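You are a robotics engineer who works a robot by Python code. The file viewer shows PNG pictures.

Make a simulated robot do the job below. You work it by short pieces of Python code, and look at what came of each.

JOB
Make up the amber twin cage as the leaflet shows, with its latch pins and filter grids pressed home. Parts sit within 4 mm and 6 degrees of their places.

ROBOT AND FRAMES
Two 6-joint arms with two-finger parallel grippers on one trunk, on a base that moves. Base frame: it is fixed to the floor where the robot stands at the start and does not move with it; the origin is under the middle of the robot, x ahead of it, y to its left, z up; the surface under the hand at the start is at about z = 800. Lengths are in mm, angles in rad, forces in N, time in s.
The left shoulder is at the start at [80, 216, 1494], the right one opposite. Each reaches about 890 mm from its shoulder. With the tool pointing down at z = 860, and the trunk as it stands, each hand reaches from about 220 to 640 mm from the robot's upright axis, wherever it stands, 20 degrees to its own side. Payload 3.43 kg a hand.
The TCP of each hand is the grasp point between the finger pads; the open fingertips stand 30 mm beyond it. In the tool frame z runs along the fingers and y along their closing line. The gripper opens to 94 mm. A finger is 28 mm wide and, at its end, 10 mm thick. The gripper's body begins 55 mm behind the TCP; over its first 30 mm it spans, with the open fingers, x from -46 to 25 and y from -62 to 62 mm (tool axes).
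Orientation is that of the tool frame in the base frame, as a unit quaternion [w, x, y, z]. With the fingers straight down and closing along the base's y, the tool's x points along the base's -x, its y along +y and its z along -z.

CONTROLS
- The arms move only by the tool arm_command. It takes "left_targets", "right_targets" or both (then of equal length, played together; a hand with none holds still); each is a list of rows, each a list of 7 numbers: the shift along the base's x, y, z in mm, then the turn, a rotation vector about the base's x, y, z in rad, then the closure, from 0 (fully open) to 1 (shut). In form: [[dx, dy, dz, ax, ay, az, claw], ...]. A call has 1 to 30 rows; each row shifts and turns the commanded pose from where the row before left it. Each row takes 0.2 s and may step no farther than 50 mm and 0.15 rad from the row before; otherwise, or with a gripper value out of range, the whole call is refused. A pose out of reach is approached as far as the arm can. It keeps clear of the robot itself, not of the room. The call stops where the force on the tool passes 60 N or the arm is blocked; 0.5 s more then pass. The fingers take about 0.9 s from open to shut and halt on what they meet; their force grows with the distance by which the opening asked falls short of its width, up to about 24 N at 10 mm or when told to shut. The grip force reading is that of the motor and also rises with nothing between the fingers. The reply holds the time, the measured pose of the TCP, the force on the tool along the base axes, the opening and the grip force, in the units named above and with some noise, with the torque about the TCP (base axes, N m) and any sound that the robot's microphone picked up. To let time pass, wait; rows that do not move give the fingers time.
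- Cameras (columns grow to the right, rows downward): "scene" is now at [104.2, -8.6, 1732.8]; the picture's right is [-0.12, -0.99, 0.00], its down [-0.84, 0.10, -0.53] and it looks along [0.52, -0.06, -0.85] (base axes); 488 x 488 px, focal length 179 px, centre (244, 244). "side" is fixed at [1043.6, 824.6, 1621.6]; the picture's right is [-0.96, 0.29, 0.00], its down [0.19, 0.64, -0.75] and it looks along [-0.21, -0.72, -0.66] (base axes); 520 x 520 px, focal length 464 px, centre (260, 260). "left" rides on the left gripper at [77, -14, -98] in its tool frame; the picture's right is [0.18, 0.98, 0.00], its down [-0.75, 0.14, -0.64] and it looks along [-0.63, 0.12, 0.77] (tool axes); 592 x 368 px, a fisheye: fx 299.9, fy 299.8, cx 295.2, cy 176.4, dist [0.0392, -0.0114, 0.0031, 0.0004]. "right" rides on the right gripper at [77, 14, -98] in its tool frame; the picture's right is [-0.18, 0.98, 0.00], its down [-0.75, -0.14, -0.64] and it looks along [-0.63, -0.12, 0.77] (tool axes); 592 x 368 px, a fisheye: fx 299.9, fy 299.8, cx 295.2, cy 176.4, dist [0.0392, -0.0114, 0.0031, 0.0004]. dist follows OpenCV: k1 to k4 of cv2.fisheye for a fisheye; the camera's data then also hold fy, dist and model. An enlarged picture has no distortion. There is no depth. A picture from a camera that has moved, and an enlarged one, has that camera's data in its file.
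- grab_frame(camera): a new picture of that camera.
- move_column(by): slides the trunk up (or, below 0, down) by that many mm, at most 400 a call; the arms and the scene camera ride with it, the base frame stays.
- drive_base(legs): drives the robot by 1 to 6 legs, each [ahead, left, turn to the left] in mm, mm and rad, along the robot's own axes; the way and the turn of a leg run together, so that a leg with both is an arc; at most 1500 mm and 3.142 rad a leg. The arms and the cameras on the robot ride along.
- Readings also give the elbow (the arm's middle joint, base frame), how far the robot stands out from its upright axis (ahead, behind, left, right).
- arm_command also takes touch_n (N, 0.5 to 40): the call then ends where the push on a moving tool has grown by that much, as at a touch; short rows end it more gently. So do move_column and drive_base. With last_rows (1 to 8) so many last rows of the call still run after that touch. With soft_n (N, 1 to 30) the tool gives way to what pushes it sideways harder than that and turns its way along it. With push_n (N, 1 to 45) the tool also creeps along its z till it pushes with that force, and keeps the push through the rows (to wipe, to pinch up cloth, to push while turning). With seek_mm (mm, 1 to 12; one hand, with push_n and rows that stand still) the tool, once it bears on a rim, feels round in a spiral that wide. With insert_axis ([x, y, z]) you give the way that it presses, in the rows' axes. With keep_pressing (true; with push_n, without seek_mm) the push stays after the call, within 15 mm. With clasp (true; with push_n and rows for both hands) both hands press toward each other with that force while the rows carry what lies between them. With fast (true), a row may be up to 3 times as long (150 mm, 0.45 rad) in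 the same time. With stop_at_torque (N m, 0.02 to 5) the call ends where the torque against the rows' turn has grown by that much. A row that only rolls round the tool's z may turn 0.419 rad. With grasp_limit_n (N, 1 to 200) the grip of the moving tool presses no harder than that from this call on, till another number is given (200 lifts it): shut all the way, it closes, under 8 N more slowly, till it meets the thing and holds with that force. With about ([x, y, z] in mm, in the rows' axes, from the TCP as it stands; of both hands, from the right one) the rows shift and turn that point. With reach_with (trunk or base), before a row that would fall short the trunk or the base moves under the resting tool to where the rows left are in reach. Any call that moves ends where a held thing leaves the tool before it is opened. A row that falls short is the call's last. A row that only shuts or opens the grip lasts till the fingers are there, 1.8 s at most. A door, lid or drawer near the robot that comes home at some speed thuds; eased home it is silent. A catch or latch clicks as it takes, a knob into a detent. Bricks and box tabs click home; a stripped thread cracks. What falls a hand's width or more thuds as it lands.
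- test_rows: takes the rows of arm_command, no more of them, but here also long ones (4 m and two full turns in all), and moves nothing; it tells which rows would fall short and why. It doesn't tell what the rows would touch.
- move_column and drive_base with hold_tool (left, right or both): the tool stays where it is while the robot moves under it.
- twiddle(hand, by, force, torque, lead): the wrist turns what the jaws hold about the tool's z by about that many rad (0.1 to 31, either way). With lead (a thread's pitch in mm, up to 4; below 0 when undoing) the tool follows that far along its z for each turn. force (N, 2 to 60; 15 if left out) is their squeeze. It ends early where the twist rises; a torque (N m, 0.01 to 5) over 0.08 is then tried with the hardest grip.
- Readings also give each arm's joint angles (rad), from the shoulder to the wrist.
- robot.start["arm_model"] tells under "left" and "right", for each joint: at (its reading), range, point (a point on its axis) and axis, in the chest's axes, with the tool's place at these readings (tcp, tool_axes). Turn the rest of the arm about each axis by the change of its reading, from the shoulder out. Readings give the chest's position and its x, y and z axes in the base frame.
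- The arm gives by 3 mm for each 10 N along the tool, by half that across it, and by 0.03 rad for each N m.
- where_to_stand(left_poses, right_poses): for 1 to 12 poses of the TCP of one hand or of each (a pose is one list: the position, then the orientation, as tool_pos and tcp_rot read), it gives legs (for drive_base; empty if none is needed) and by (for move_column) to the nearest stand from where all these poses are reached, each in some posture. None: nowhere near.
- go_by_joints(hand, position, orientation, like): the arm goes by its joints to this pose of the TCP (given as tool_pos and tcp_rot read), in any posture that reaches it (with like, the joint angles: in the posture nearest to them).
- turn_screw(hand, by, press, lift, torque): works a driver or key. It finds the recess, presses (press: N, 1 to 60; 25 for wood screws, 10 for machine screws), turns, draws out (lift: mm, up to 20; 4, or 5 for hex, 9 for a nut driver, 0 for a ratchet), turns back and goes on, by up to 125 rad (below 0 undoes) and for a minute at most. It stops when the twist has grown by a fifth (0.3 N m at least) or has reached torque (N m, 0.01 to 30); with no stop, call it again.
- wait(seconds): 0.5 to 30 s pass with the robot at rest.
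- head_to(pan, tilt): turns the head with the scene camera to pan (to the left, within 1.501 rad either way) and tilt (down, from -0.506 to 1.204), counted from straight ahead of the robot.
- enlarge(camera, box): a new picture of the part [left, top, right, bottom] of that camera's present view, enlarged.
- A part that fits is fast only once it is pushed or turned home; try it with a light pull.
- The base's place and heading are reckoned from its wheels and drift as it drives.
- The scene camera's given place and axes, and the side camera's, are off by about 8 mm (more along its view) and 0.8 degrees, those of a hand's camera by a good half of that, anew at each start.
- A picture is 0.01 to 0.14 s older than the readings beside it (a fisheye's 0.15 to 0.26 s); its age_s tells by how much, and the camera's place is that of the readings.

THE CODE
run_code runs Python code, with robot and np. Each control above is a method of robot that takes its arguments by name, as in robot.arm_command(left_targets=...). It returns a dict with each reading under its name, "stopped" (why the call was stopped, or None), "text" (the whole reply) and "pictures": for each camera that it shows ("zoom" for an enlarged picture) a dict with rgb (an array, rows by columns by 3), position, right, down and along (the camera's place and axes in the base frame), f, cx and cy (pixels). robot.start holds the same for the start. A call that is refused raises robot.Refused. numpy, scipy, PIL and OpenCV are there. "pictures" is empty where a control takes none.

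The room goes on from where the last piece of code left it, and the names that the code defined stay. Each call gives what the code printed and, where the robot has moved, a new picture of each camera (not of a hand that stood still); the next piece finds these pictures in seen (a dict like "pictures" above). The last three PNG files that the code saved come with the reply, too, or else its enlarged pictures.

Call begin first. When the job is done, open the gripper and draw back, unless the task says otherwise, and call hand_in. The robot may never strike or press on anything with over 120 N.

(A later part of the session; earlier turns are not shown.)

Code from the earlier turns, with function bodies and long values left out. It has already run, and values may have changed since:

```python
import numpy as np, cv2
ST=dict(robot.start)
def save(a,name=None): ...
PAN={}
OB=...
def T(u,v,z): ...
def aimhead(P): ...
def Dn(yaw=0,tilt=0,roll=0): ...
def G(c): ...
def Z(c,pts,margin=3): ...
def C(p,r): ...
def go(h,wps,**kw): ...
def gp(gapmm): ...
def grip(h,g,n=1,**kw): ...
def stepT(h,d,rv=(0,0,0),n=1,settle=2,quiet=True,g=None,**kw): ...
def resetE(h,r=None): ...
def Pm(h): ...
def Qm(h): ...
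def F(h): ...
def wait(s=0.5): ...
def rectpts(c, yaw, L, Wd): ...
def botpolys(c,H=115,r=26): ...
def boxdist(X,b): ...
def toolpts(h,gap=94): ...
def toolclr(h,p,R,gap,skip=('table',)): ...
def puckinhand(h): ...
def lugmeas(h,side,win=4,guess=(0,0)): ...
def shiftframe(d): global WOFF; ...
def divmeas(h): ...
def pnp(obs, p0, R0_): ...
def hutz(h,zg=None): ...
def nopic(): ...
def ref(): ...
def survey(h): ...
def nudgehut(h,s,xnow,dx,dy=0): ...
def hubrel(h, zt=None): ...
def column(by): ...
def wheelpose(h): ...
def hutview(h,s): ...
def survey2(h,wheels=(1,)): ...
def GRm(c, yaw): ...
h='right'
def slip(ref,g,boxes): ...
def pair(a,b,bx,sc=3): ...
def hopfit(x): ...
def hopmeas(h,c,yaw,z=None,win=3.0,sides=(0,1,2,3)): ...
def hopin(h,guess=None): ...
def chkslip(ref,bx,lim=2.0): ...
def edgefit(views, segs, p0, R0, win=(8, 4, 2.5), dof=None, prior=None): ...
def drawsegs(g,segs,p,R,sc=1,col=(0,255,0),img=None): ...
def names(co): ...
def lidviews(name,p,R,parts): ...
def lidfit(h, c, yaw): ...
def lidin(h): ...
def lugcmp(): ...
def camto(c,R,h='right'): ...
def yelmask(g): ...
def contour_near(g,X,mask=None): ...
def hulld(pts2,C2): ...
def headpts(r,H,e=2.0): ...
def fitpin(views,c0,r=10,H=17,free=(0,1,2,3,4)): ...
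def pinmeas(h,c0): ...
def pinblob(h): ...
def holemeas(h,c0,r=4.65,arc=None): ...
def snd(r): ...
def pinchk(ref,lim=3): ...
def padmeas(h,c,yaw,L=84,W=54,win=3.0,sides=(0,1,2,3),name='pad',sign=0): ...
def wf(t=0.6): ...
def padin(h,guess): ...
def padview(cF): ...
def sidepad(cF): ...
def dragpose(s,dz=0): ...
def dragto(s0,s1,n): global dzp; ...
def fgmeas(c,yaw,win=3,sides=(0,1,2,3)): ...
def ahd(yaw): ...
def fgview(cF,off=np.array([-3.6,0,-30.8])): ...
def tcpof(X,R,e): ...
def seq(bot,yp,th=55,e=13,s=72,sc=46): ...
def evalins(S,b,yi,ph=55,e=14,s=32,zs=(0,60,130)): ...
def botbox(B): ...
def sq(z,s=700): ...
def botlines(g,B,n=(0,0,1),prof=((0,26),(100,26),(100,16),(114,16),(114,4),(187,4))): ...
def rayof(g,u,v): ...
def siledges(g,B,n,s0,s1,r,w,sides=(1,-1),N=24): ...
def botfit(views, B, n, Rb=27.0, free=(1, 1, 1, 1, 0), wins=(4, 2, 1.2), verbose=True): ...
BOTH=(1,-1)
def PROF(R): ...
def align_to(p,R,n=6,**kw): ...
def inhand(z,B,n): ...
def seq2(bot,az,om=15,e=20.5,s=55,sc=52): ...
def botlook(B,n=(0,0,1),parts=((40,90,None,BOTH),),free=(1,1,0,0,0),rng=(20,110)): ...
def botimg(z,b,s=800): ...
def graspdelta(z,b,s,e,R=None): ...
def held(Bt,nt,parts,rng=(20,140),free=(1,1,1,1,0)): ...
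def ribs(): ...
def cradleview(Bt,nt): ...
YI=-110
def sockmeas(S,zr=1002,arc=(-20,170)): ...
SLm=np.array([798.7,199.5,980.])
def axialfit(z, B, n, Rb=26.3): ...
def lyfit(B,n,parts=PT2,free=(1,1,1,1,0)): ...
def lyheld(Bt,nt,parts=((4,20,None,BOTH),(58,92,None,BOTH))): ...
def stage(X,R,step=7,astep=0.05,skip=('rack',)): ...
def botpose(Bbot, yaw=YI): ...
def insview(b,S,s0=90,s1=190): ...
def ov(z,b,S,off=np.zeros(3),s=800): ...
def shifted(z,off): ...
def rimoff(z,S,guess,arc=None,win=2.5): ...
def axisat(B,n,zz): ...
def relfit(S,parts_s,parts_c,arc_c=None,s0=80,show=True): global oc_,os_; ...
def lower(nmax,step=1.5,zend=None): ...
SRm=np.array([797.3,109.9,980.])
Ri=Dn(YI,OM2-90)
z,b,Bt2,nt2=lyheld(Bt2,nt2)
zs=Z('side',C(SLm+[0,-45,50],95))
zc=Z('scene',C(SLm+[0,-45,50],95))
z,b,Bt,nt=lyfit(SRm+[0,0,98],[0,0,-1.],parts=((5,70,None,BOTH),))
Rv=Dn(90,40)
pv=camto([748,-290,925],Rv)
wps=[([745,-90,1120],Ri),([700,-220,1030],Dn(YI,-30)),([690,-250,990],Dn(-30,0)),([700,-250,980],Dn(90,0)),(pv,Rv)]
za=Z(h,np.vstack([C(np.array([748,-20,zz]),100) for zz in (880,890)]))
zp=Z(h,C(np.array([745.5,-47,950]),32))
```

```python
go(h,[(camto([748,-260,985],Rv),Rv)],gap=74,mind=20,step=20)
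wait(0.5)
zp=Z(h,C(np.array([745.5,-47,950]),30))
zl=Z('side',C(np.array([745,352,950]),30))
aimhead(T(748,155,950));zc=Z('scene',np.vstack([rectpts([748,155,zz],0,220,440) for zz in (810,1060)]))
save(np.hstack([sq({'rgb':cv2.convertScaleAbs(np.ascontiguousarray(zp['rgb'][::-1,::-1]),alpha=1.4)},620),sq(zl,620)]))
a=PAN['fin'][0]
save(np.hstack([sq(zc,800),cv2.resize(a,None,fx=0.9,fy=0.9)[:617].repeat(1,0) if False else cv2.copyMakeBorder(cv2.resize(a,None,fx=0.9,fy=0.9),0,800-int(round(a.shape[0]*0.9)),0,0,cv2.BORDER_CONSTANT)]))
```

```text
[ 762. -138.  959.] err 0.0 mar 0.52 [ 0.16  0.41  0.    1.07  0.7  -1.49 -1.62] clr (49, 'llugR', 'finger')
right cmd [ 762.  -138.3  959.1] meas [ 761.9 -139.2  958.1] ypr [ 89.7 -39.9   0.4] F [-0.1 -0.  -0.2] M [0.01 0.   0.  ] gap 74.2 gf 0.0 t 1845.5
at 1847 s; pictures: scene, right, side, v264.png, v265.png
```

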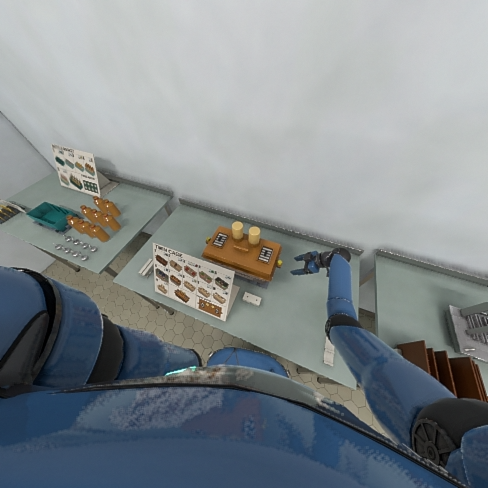

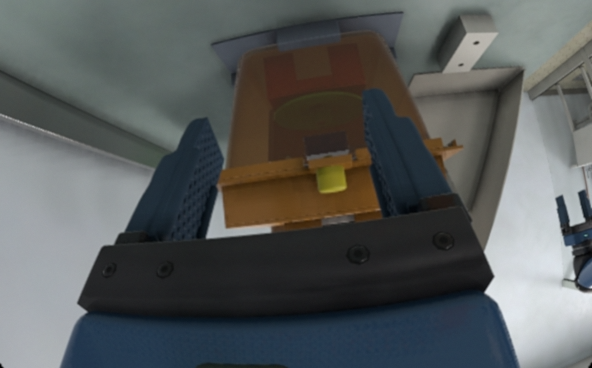

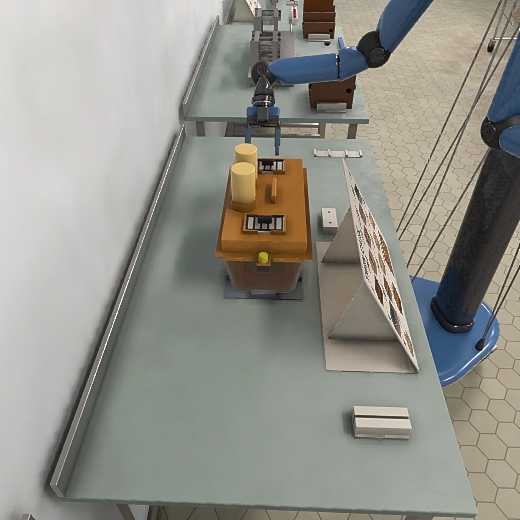

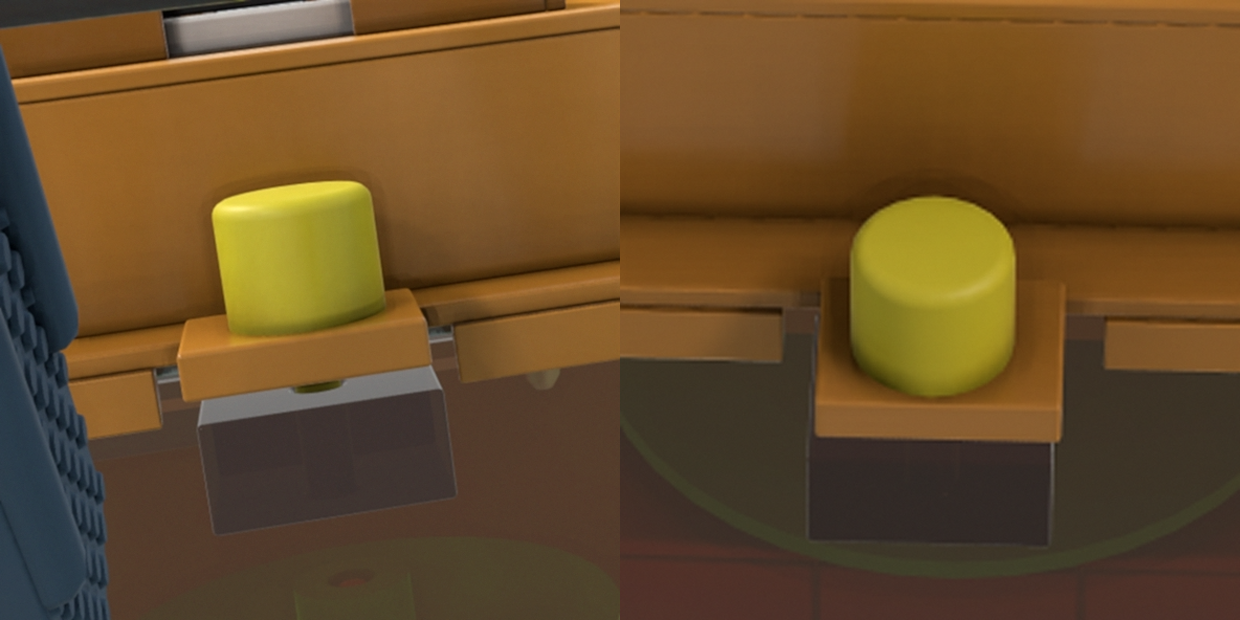

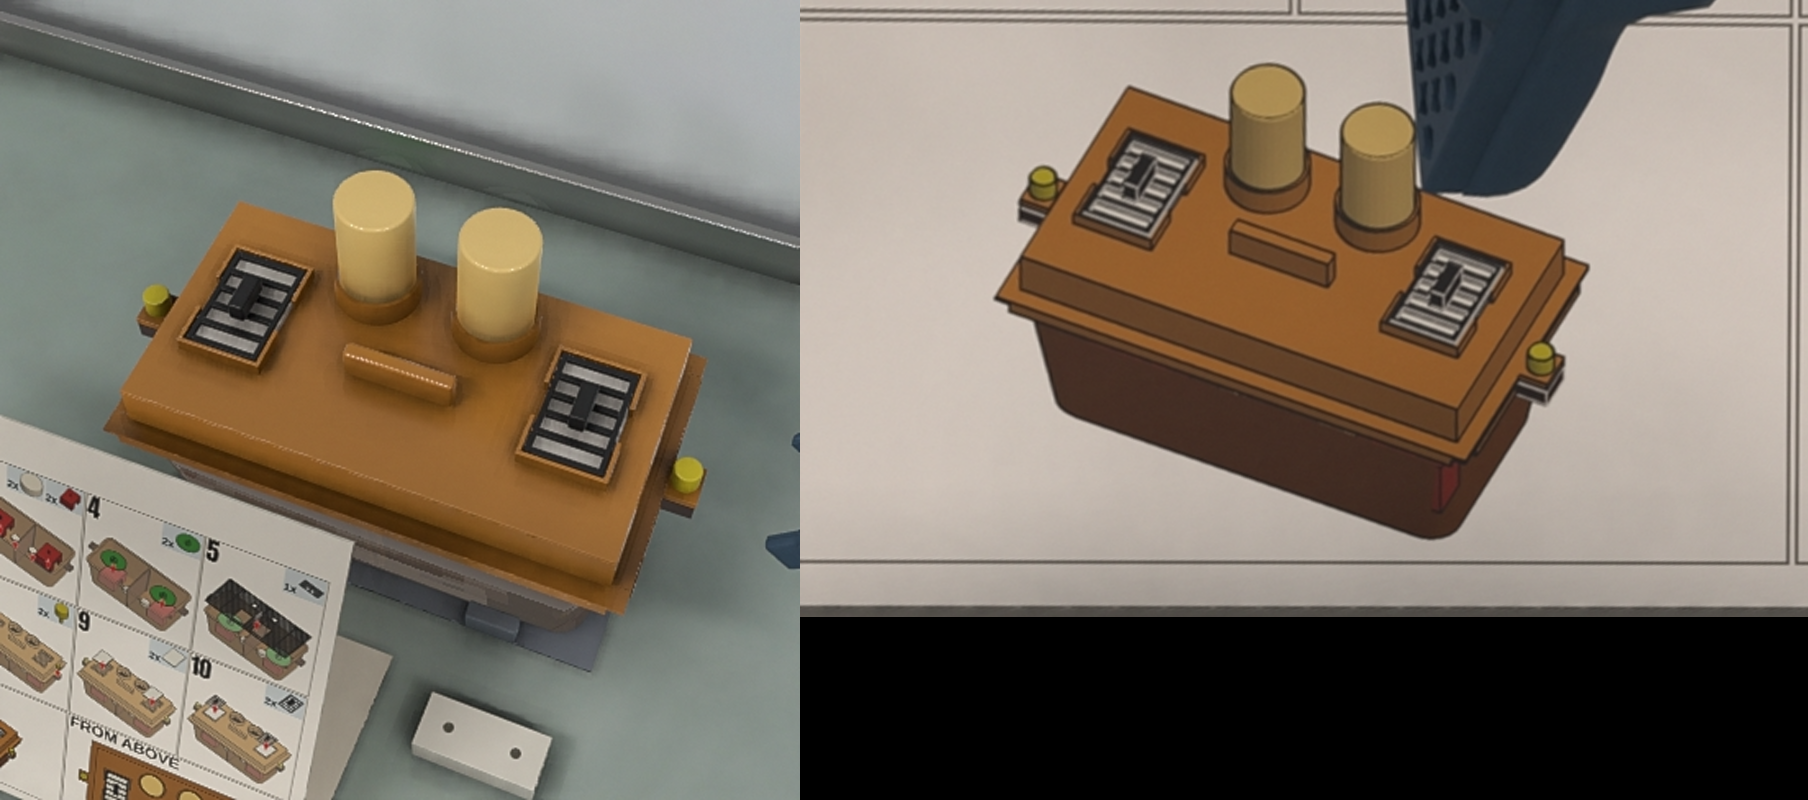

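```python
go(h,[([720,-240,985],Dn(90,5)),([640,-290,985],Dn(0,0)),([600,-300,960],Dn(0,0))],gap=74,mind=25,step=30,astep=0.11)
grip(h,0.0,3);wait(2)
s0=robot.start['pictures']['side']['rgb'];s1=G('side')['rgb']
save(np.hstack([cv2.resize(x[100:520,60:480],None,fx=2.1,fy=2.1,interpolation=cv2.INTER_CUBIC) for x in (s0,s1)]))
print(ST['left_finger_gap'],ST['right_finger_gap'],Pm('left'),Pm('right'),F('left'),F('right'))
```

```text
[ 720. -240.  985.] err 0.0 mar 0.24 [ 0.13  0.26  0.    1.51  0.09 -1.77 -1.51] clr (72, 'llugR', 'finger')
[ 640. -290.  985.] err 0.0 mar 0.17 [ 0.21  0.04  0.    1.8   0.   -1.84 -0.04] clr (150, 'rack', 'finger')
[ 600. -300.  960.] err 0.0 mar 0.20 [ 0.24 -0.07  0.    1.85  0.   -1.77 -0.07] clr (119, 'rack', 'finger')
right cmd [ 600.8 -299.8  959.7] meas [ 603.  -299.3  958.8] ypr [ 0.4  0.3 -0.1] F [-0.1 -0.9 -1. ] M [-0.03 -0.02 -0.03] gap 74.2 gf 0.0 t 1852.6
right cmd [ 600.8 -299.8  959.7] meas [ 603.2 -298.7  959.1] ypr [-0.2  0.3 -0.1] F [ 0.2 -1.   0.4] M [ 0.02 -0.03  0.02] gap 94.1 gf 0.1 t 1853.8
76.6 94.1 [ 100.266  429.209 1047.25 ] [ 603.173 -298.726  959.096] [-0.668  0.404 -0.2  ] [ 0.447 -0.375  0.6  ]
at 1856 s; pictures: scene, right, side, v266.png
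```

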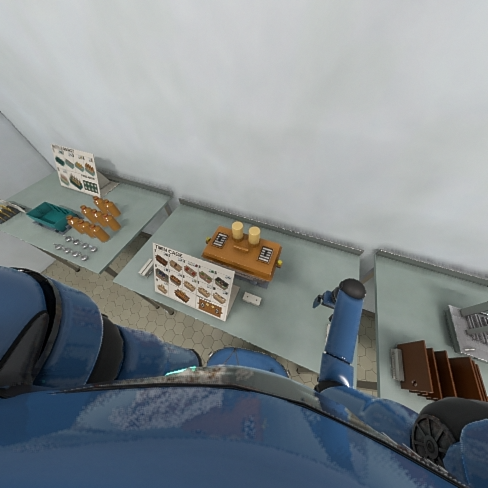

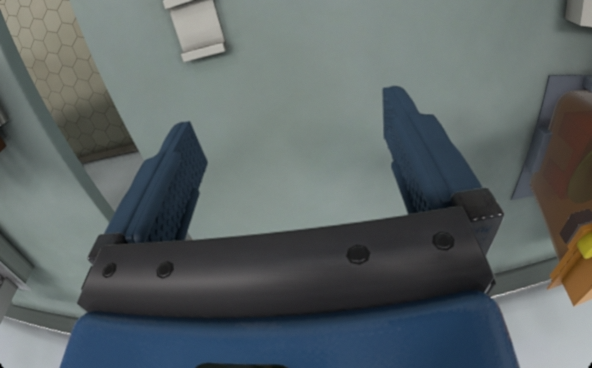

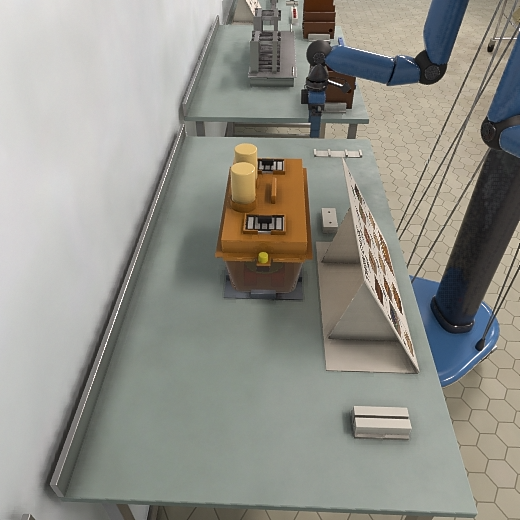

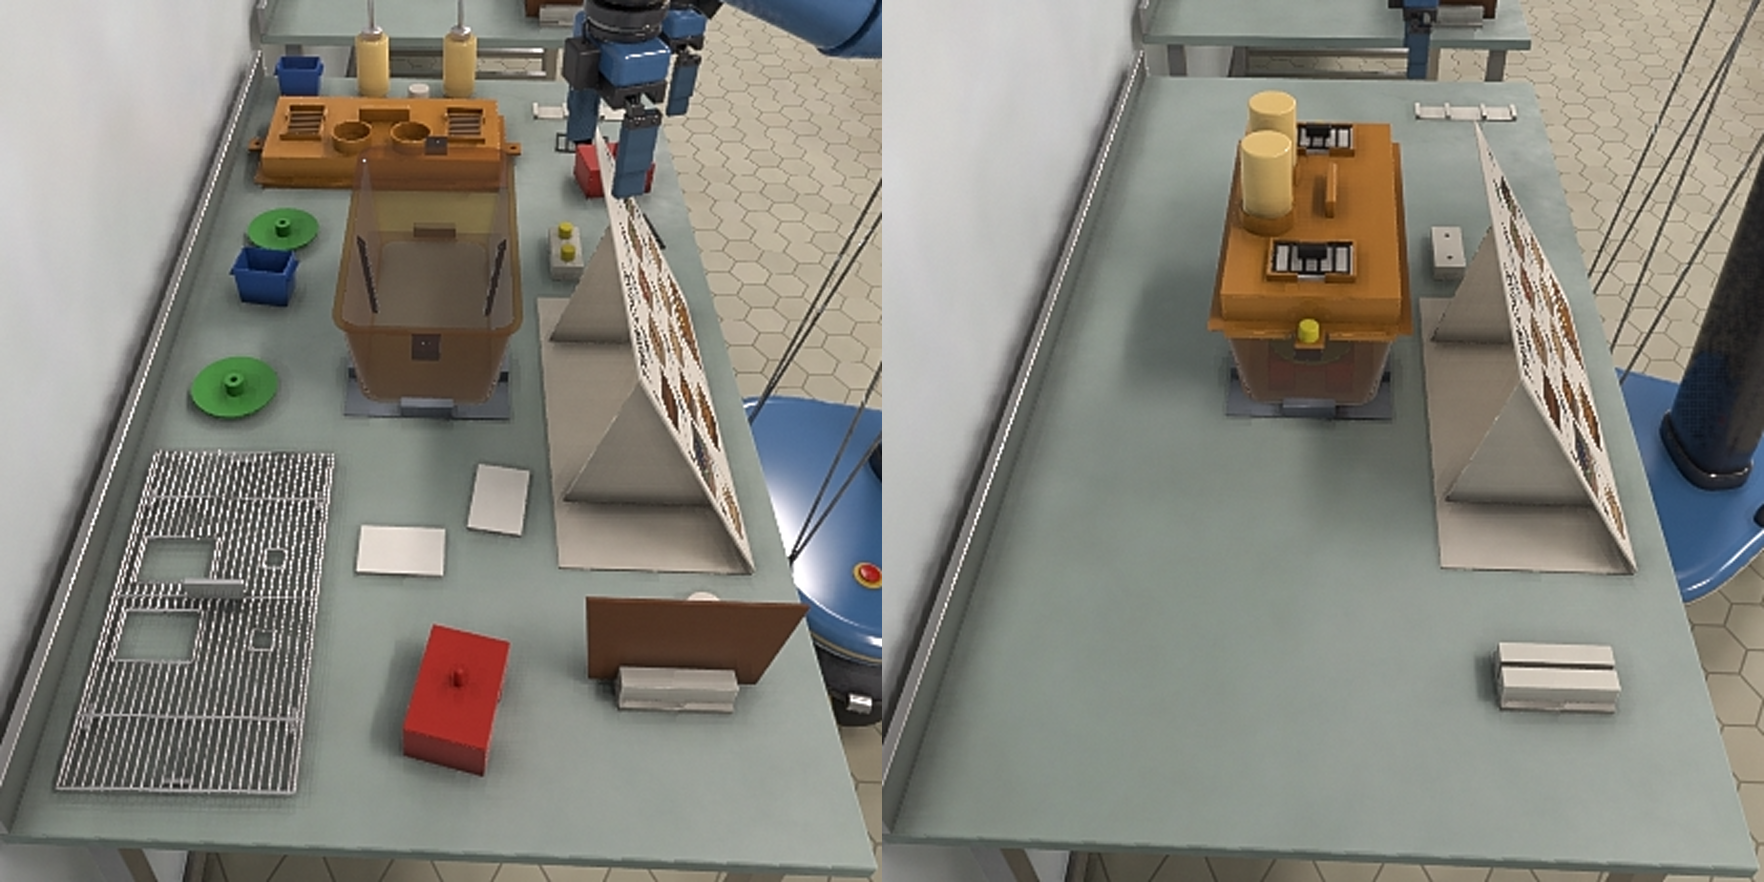

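Request:
hand_in()

```text
Handed in.
```

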